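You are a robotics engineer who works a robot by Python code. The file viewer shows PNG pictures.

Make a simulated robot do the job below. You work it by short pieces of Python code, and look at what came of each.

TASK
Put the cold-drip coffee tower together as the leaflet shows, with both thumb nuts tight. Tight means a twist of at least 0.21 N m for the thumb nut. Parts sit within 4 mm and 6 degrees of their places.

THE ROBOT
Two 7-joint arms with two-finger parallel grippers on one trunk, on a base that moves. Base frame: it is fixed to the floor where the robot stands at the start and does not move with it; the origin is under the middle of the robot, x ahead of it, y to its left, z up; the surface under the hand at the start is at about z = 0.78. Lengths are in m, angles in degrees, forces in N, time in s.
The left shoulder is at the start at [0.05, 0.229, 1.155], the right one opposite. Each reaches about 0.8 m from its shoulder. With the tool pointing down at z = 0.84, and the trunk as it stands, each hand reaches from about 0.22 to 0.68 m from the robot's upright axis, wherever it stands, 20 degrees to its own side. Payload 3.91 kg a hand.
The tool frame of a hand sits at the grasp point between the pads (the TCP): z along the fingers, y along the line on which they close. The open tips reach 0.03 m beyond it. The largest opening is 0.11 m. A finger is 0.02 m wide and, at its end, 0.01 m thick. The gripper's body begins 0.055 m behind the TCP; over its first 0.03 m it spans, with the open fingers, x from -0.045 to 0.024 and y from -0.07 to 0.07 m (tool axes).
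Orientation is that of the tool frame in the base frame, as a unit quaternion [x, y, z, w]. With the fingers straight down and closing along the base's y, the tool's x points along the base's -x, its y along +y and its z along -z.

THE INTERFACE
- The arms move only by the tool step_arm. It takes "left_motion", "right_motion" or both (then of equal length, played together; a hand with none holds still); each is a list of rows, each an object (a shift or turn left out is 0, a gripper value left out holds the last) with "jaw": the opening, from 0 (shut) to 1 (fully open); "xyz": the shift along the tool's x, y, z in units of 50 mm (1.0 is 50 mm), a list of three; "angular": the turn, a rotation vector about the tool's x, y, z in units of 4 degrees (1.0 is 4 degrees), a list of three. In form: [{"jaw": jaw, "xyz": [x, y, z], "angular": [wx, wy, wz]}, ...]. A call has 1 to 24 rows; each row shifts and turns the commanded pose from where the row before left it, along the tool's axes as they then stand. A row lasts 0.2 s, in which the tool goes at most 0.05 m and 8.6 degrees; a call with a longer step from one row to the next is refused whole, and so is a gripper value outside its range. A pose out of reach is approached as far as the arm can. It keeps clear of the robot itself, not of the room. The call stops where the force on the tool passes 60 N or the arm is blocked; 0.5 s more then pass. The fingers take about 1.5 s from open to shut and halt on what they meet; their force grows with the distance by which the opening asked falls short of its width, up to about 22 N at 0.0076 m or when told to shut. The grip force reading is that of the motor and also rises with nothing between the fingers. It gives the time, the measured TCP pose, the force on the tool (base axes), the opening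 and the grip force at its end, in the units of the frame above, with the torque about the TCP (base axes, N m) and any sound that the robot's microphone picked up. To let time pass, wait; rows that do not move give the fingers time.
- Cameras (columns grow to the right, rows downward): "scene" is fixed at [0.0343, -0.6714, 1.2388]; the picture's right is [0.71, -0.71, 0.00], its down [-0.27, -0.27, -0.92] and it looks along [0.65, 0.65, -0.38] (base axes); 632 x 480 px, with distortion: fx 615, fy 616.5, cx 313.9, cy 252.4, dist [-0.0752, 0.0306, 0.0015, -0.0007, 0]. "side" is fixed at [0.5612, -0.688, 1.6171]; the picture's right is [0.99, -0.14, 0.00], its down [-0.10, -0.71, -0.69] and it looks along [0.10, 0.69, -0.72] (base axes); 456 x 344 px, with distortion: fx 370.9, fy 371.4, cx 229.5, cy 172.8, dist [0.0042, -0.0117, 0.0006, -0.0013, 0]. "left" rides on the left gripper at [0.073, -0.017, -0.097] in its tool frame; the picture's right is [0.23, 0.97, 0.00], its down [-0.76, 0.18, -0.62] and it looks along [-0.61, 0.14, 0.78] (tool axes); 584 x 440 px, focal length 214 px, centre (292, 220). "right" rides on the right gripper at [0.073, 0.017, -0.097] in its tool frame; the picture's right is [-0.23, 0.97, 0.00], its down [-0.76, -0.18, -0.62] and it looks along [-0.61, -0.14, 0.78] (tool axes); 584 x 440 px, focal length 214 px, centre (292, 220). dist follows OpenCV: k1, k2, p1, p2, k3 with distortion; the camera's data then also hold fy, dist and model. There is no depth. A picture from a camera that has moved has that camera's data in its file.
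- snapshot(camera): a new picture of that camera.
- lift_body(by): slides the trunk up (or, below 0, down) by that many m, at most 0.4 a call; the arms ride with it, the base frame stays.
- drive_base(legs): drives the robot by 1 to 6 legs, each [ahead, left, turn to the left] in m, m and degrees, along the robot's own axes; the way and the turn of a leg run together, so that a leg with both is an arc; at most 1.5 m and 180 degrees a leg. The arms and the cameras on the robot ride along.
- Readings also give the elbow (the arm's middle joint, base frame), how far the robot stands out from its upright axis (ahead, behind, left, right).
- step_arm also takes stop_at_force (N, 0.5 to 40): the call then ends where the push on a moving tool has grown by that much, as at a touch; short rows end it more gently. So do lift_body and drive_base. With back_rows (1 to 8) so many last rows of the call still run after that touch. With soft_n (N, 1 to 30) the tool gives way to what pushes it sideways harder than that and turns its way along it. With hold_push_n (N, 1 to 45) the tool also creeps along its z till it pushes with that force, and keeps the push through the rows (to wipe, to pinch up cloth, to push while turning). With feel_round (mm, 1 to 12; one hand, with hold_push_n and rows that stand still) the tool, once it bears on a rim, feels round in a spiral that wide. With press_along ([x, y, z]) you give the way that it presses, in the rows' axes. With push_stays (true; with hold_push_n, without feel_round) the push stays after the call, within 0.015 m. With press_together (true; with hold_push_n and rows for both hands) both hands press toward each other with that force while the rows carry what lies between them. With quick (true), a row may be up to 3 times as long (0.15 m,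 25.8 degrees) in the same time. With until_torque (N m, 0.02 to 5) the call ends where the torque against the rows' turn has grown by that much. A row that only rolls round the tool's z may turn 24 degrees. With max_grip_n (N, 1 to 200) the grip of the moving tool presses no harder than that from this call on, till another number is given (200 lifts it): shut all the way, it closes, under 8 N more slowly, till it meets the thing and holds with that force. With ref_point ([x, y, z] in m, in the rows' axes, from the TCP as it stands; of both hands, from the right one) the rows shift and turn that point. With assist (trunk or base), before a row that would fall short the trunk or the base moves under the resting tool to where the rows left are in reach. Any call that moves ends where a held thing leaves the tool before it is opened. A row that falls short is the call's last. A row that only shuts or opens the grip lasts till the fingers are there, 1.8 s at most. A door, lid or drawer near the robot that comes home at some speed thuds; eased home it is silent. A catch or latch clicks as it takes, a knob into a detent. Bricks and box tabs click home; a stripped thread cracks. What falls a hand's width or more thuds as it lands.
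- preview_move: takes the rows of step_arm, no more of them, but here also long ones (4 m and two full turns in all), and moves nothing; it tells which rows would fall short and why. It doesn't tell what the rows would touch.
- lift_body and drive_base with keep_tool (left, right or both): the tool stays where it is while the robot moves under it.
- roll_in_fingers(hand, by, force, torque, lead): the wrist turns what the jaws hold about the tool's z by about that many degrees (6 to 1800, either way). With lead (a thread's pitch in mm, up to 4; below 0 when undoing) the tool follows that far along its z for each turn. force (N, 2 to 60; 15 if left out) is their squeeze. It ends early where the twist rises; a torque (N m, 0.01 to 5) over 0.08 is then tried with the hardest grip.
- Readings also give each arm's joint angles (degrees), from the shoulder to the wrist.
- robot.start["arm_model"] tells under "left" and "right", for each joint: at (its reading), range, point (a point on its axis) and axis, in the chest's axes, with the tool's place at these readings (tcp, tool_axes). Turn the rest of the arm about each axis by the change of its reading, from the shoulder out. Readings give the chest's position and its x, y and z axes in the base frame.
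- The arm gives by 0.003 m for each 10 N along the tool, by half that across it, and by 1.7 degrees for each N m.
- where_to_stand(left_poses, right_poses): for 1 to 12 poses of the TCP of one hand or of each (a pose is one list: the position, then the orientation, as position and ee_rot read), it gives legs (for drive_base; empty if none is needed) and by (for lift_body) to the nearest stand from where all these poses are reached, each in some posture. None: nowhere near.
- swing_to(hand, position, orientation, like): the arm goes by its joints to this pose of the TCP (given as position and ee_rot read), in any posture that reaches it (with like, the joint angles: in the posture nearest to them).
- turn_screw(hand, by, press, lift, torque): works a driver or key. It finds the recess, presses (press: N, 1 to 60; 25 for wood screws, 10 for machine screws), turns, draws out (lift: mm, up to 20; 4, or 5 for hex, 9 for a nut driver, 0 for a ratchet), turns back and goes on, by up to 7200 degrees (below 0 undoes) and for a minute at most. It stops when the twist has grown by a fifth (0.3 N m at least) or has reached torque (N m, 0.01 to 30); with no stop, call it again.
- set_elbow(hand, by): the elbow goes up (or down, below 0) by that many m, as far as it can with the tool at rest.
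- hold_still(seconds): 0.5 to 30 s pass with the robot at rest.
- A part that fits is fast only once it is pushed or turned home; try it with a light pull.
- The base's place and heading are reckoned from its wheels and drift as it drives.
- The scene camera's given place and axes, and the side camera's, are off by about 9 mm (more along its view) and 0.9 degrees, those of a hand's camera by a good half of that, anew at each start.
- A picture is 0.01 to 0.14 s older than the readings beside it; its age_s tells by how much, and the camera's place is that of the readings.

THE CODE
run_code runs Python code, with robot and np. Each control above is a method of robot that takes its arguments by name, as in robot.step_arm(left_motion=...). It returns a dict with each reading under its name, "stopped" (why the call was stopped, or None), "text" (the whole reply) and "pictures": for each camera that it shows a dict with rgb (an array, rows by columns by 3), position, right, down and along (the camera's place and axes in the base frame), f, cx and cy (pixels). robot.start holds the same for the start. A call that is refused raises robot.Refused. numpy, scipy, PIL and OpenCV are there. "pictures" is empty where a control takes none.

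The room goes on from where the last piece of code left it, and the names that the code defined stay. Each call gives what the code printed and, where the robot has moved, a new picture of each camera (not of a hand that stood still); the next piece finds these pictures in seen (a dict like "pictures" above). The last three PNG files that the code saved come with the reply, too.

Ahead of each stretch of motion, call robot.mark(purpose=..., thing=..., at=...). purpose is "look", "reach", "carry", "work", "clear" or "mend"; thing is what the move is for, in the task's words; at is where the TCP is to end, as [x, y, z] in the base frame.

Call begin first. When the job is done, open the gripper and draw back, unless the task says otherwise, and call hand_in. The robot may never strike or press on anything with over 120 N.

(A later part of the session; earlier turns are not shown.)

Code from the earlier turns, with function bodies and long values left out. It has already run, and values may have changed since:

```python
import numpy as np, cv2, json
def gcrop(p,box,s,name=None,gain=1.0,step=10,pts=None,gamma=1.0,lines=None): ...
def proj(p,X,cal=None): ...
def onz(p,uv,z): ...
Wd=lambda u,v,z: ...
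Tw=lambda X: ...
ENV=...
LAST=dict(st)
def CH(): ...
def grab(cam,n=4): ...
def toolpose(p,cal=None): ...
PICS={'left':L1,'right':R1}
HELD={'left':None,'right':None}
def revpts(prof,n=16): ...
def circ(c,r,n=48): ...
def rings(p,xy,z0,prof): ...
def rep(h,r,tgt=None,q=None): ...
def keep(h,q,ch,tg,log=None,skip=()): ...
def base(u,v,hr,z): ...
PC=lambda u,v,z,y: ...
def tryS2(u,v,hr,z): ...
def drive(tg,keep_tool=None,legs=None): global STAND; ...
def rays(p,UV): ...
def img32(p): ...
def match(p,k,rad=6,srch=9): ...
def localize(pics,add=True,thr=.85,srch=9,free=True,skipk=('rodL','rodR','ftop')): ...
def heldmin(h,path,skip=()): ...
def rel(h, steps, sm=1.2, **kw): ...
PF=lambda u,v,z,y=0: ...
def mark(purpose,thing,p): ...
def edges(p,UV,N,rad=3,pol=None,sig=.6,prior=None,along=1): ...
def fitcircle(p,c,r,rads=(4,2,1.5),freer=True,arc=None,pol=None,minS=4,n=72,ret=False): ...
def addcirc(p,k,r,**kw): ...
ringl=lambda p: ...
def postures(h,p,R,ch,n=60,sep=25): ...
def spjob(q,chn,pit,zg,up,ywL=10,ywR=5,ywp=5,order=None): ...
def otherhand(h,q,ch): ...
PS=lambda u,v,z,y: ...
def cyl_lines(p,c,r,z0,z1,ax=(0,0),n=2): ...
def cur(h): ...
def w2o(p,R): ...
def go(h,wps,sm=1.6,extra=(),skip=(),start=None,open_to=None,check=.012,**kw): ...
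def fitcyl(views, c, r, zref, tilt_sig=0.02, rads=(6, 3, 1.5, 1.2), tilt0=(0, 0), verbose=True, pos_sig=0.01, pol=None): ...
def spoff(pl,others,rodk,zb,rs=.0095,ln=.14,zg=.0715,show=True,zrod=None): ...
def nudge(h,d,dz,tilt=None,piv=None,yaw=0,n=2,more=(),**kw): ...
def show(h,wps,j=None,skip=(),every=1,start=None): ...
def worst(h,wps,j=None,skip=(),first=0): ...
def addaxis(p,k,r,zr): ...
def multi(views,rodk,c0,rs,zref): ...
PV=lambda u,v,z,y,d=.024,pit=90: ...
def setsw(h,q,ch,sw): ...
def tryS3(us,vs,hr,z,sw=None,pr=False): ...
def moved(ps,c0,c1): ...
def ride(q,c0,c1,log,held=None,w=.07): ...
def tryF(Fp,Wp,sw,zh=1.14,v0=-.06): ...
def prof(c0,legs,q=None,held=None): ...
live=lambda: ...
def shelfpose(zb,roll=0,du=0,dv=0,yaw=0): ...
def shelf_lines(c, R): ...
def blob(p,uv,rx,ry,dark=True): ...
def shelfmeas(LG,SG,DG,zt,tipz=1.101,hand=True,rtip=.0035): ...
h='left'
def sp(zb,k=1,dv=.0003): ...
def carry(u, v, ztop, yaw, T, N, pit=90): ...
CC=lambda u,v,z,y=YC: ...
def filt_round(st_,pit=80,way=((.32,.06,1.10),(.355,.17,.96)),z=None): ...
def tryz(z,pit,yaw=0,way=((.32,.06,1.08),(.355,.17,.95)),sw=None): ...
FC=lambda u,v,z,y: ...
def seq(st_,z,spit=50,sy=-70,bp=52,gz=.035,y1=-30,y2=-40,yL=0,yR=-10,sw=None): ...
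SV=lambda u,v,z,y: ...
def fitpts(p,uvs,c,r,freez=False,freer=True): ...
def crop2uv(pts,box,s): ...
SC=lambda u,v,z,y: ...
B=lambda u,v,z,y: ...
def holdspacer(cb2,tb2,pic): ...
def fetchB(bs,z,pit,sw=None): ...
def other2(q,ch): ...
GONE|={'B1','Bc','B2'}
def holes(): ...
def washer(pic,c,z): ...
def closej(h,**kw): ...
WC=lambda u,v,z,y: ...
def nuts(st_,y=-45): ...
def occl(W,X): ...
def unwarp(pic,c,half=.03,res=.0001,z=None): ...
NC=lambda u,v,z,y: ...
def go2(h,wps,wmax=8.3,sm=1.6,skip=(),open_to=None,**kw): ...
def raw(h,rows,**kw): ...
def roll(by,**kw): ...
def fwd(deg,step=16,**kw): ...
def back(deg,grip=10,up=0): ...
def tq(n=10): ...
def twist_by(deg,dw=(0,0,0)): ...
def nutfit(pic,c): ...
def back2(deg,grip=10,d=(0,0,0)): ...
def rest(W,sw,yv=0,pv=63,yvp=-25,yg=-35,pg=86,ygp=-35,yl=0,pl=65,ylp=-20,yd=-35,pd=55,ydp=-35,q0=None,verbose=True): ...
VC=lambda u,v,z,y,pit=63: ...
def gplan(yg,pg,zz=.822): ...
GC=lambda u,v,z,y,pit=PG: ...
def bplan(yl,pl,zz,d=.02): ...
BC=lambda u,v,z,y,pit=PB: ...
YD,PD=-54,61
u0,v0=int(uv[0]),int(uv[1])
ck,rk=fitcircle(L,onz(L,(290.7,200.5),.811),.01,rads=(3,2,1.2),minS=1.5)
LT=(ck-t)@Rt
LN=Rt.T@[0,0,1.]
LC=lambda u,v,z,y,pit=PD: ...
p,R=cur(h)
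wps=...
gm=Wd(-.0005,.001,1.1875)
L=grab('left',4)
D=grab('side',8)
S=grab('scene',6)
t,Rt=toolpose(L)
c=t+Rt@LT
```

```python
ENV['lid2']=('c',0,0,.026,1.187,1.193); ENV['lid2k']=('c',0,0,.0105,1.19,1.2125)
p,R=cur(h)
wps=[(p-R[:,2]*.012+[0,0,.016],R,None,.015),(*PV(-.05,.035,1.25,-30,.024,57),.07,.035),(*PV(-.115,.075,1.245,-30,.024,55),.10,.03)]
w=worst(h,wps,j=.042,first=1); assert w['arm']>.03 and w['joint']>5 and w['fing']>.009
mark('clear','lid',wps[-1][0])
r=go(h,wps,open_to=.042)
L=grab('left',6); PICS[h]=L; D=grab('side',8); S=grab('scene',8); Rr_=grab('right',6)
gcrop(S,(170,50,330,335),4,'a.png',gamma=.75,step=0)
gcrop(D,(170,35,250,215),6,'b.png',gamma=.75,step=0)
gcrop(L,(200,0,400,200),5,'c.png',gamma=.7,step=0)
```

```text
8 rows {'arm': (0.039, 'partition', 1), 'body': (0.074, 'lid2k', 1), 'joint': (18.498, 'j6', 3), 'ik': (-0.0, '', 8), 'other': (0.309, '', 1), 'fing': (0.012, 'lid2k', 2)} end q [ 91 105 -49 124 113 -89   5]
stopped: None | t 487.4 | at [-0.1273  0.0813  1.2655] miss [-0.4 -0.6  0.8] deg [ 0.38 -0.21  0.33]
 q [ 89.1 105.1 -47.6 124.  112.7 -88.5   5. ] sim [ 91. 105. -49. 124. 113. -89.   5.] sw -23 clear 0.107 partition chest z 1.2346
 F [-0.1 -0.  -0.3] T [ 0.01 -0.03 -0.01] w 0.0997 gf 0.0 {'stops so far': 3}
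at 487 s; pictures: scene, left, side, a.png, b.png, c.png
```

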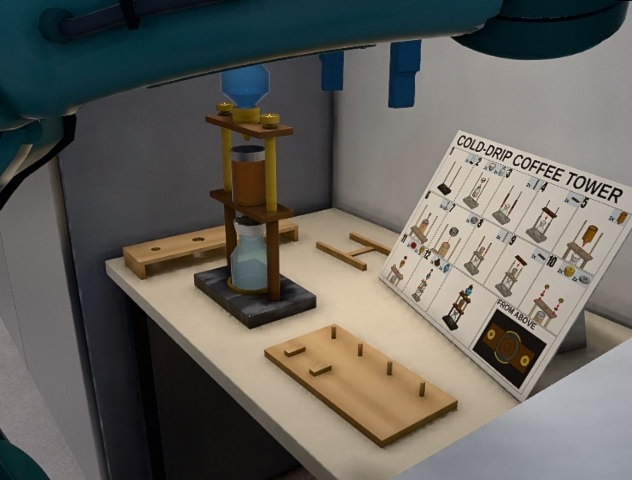

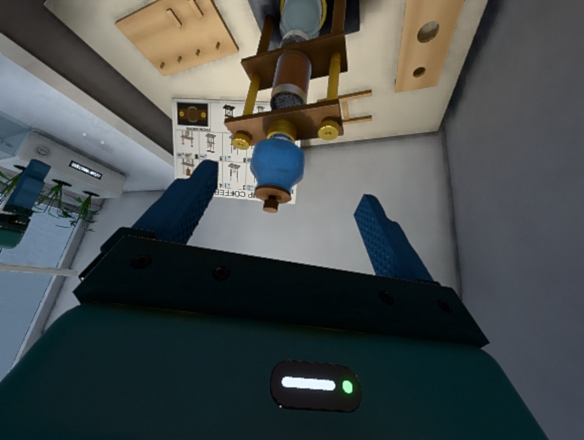

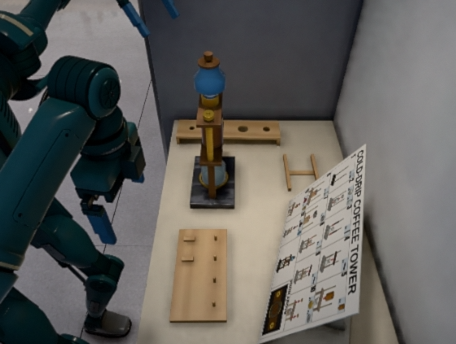

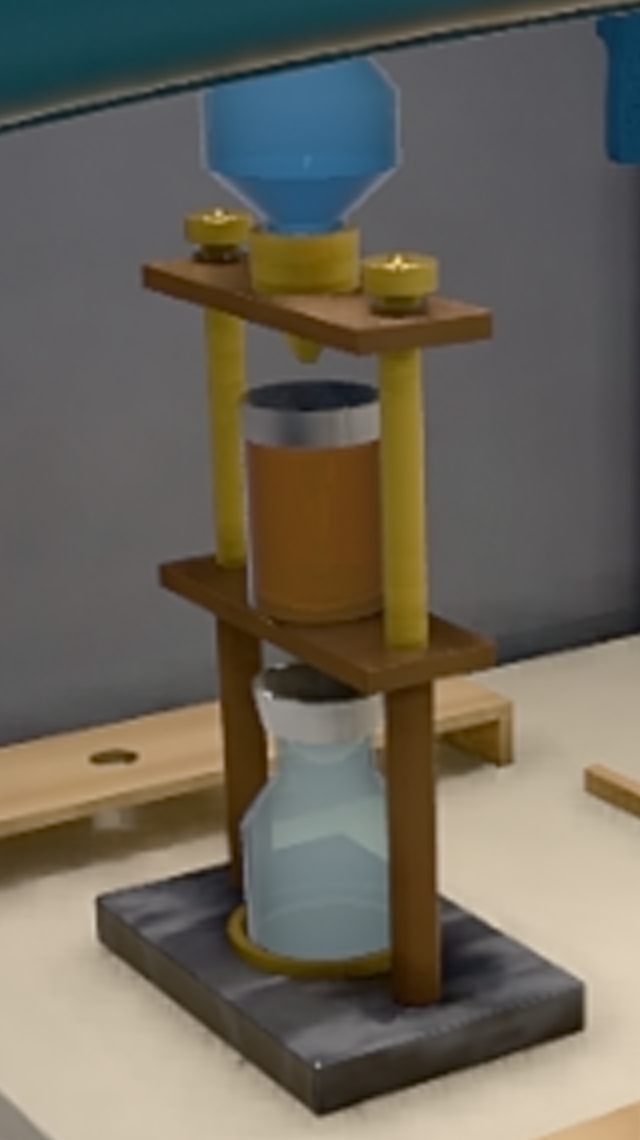

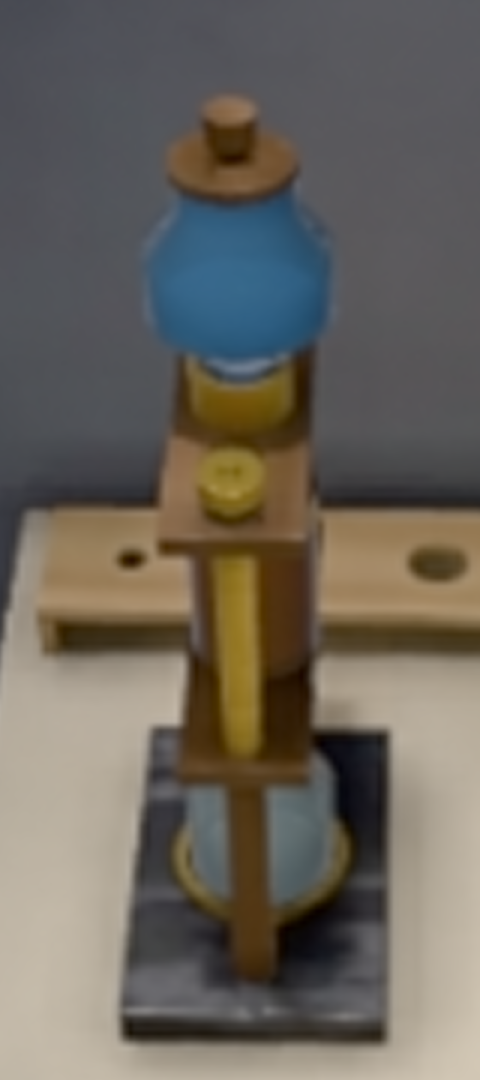

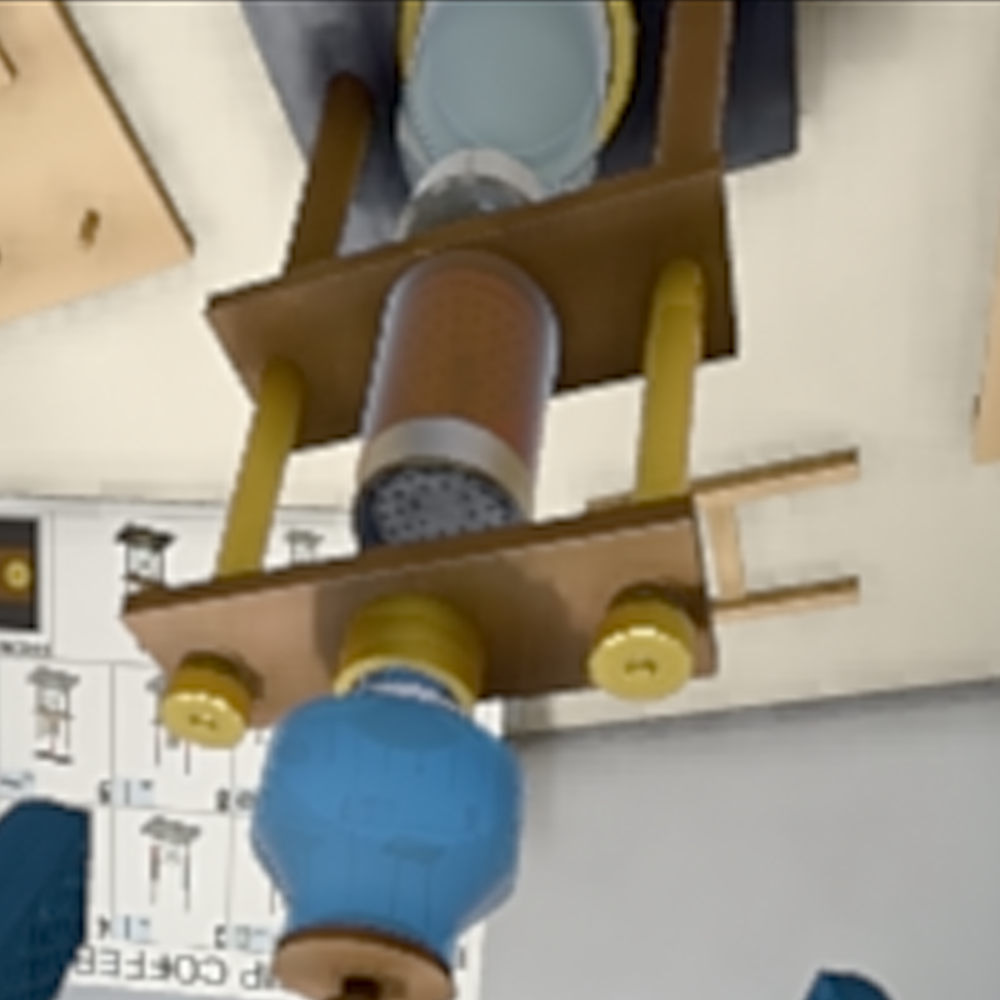

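```python
o=Wd(0,0,0)
prof_=[(.0212,1.1025),(.0385,1.128),(.0385,1.154),(.025,1.1875),(.025,1.1915),(.01,1.2116)]
gcrop(L,(235,105,325,220),8,'a.png',gamma=.7,step=0,lines=rings(L,o,0,prof_))
gcrop(D,(185,42,235,112),13,'b.png',gamma=.7,step=0,lines=rings(D,o,0,prof_))
k1,_=fitcircle(L,Wd(0,0,1.1915),.025,rads=(2.5,1.5,1.2),minS=1.5)
print(Tw(cur('left')[0]),Tw(cur('right')[0]),LAST['left_gripper_width'],LAST['right_gripper_width'])
```

```text
circle [ 0.0015 -0.0007  1.1915] moved mm [ 1.5 -0.7] r 0.0254 inl 58/72
[-0.1271  0.0817  1.265 ] [-0.1085 -0.4088  1.2023] 0.0997 0.1099
at 487 s; pictures: a.png, b.png
```

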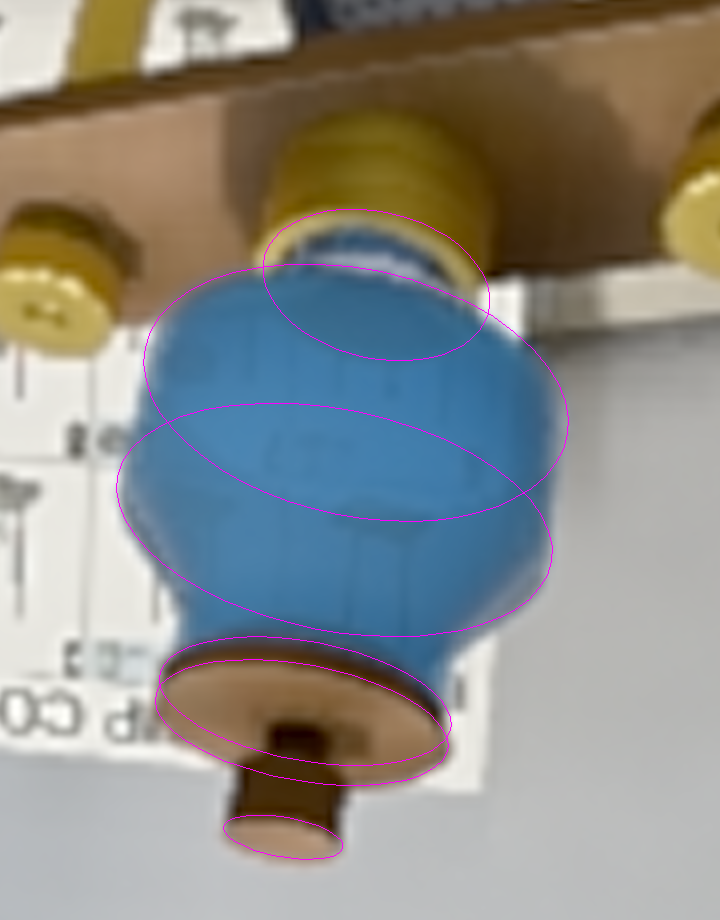

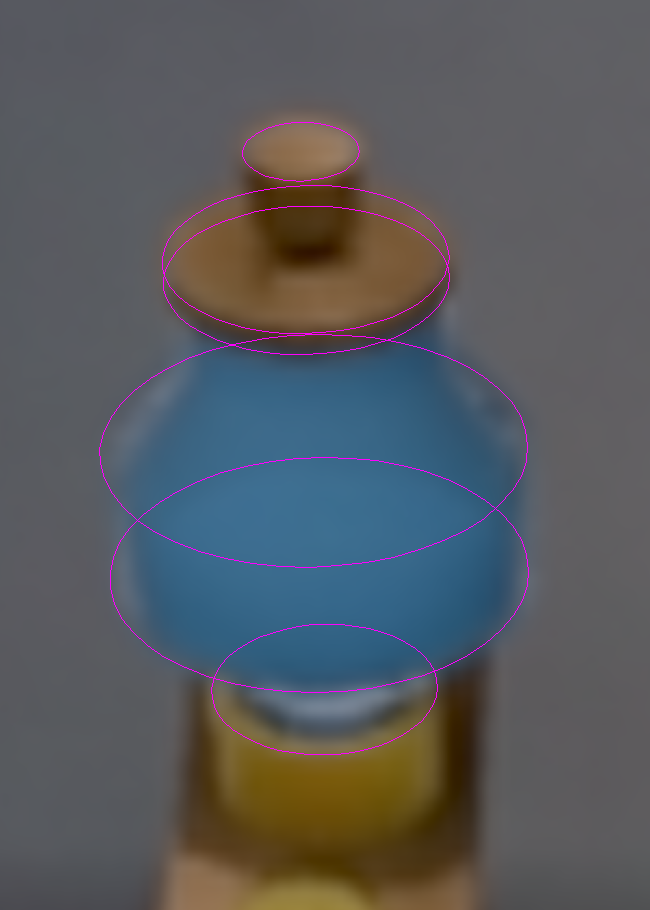

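Request:
hand_in()

```text
Handed in.
```

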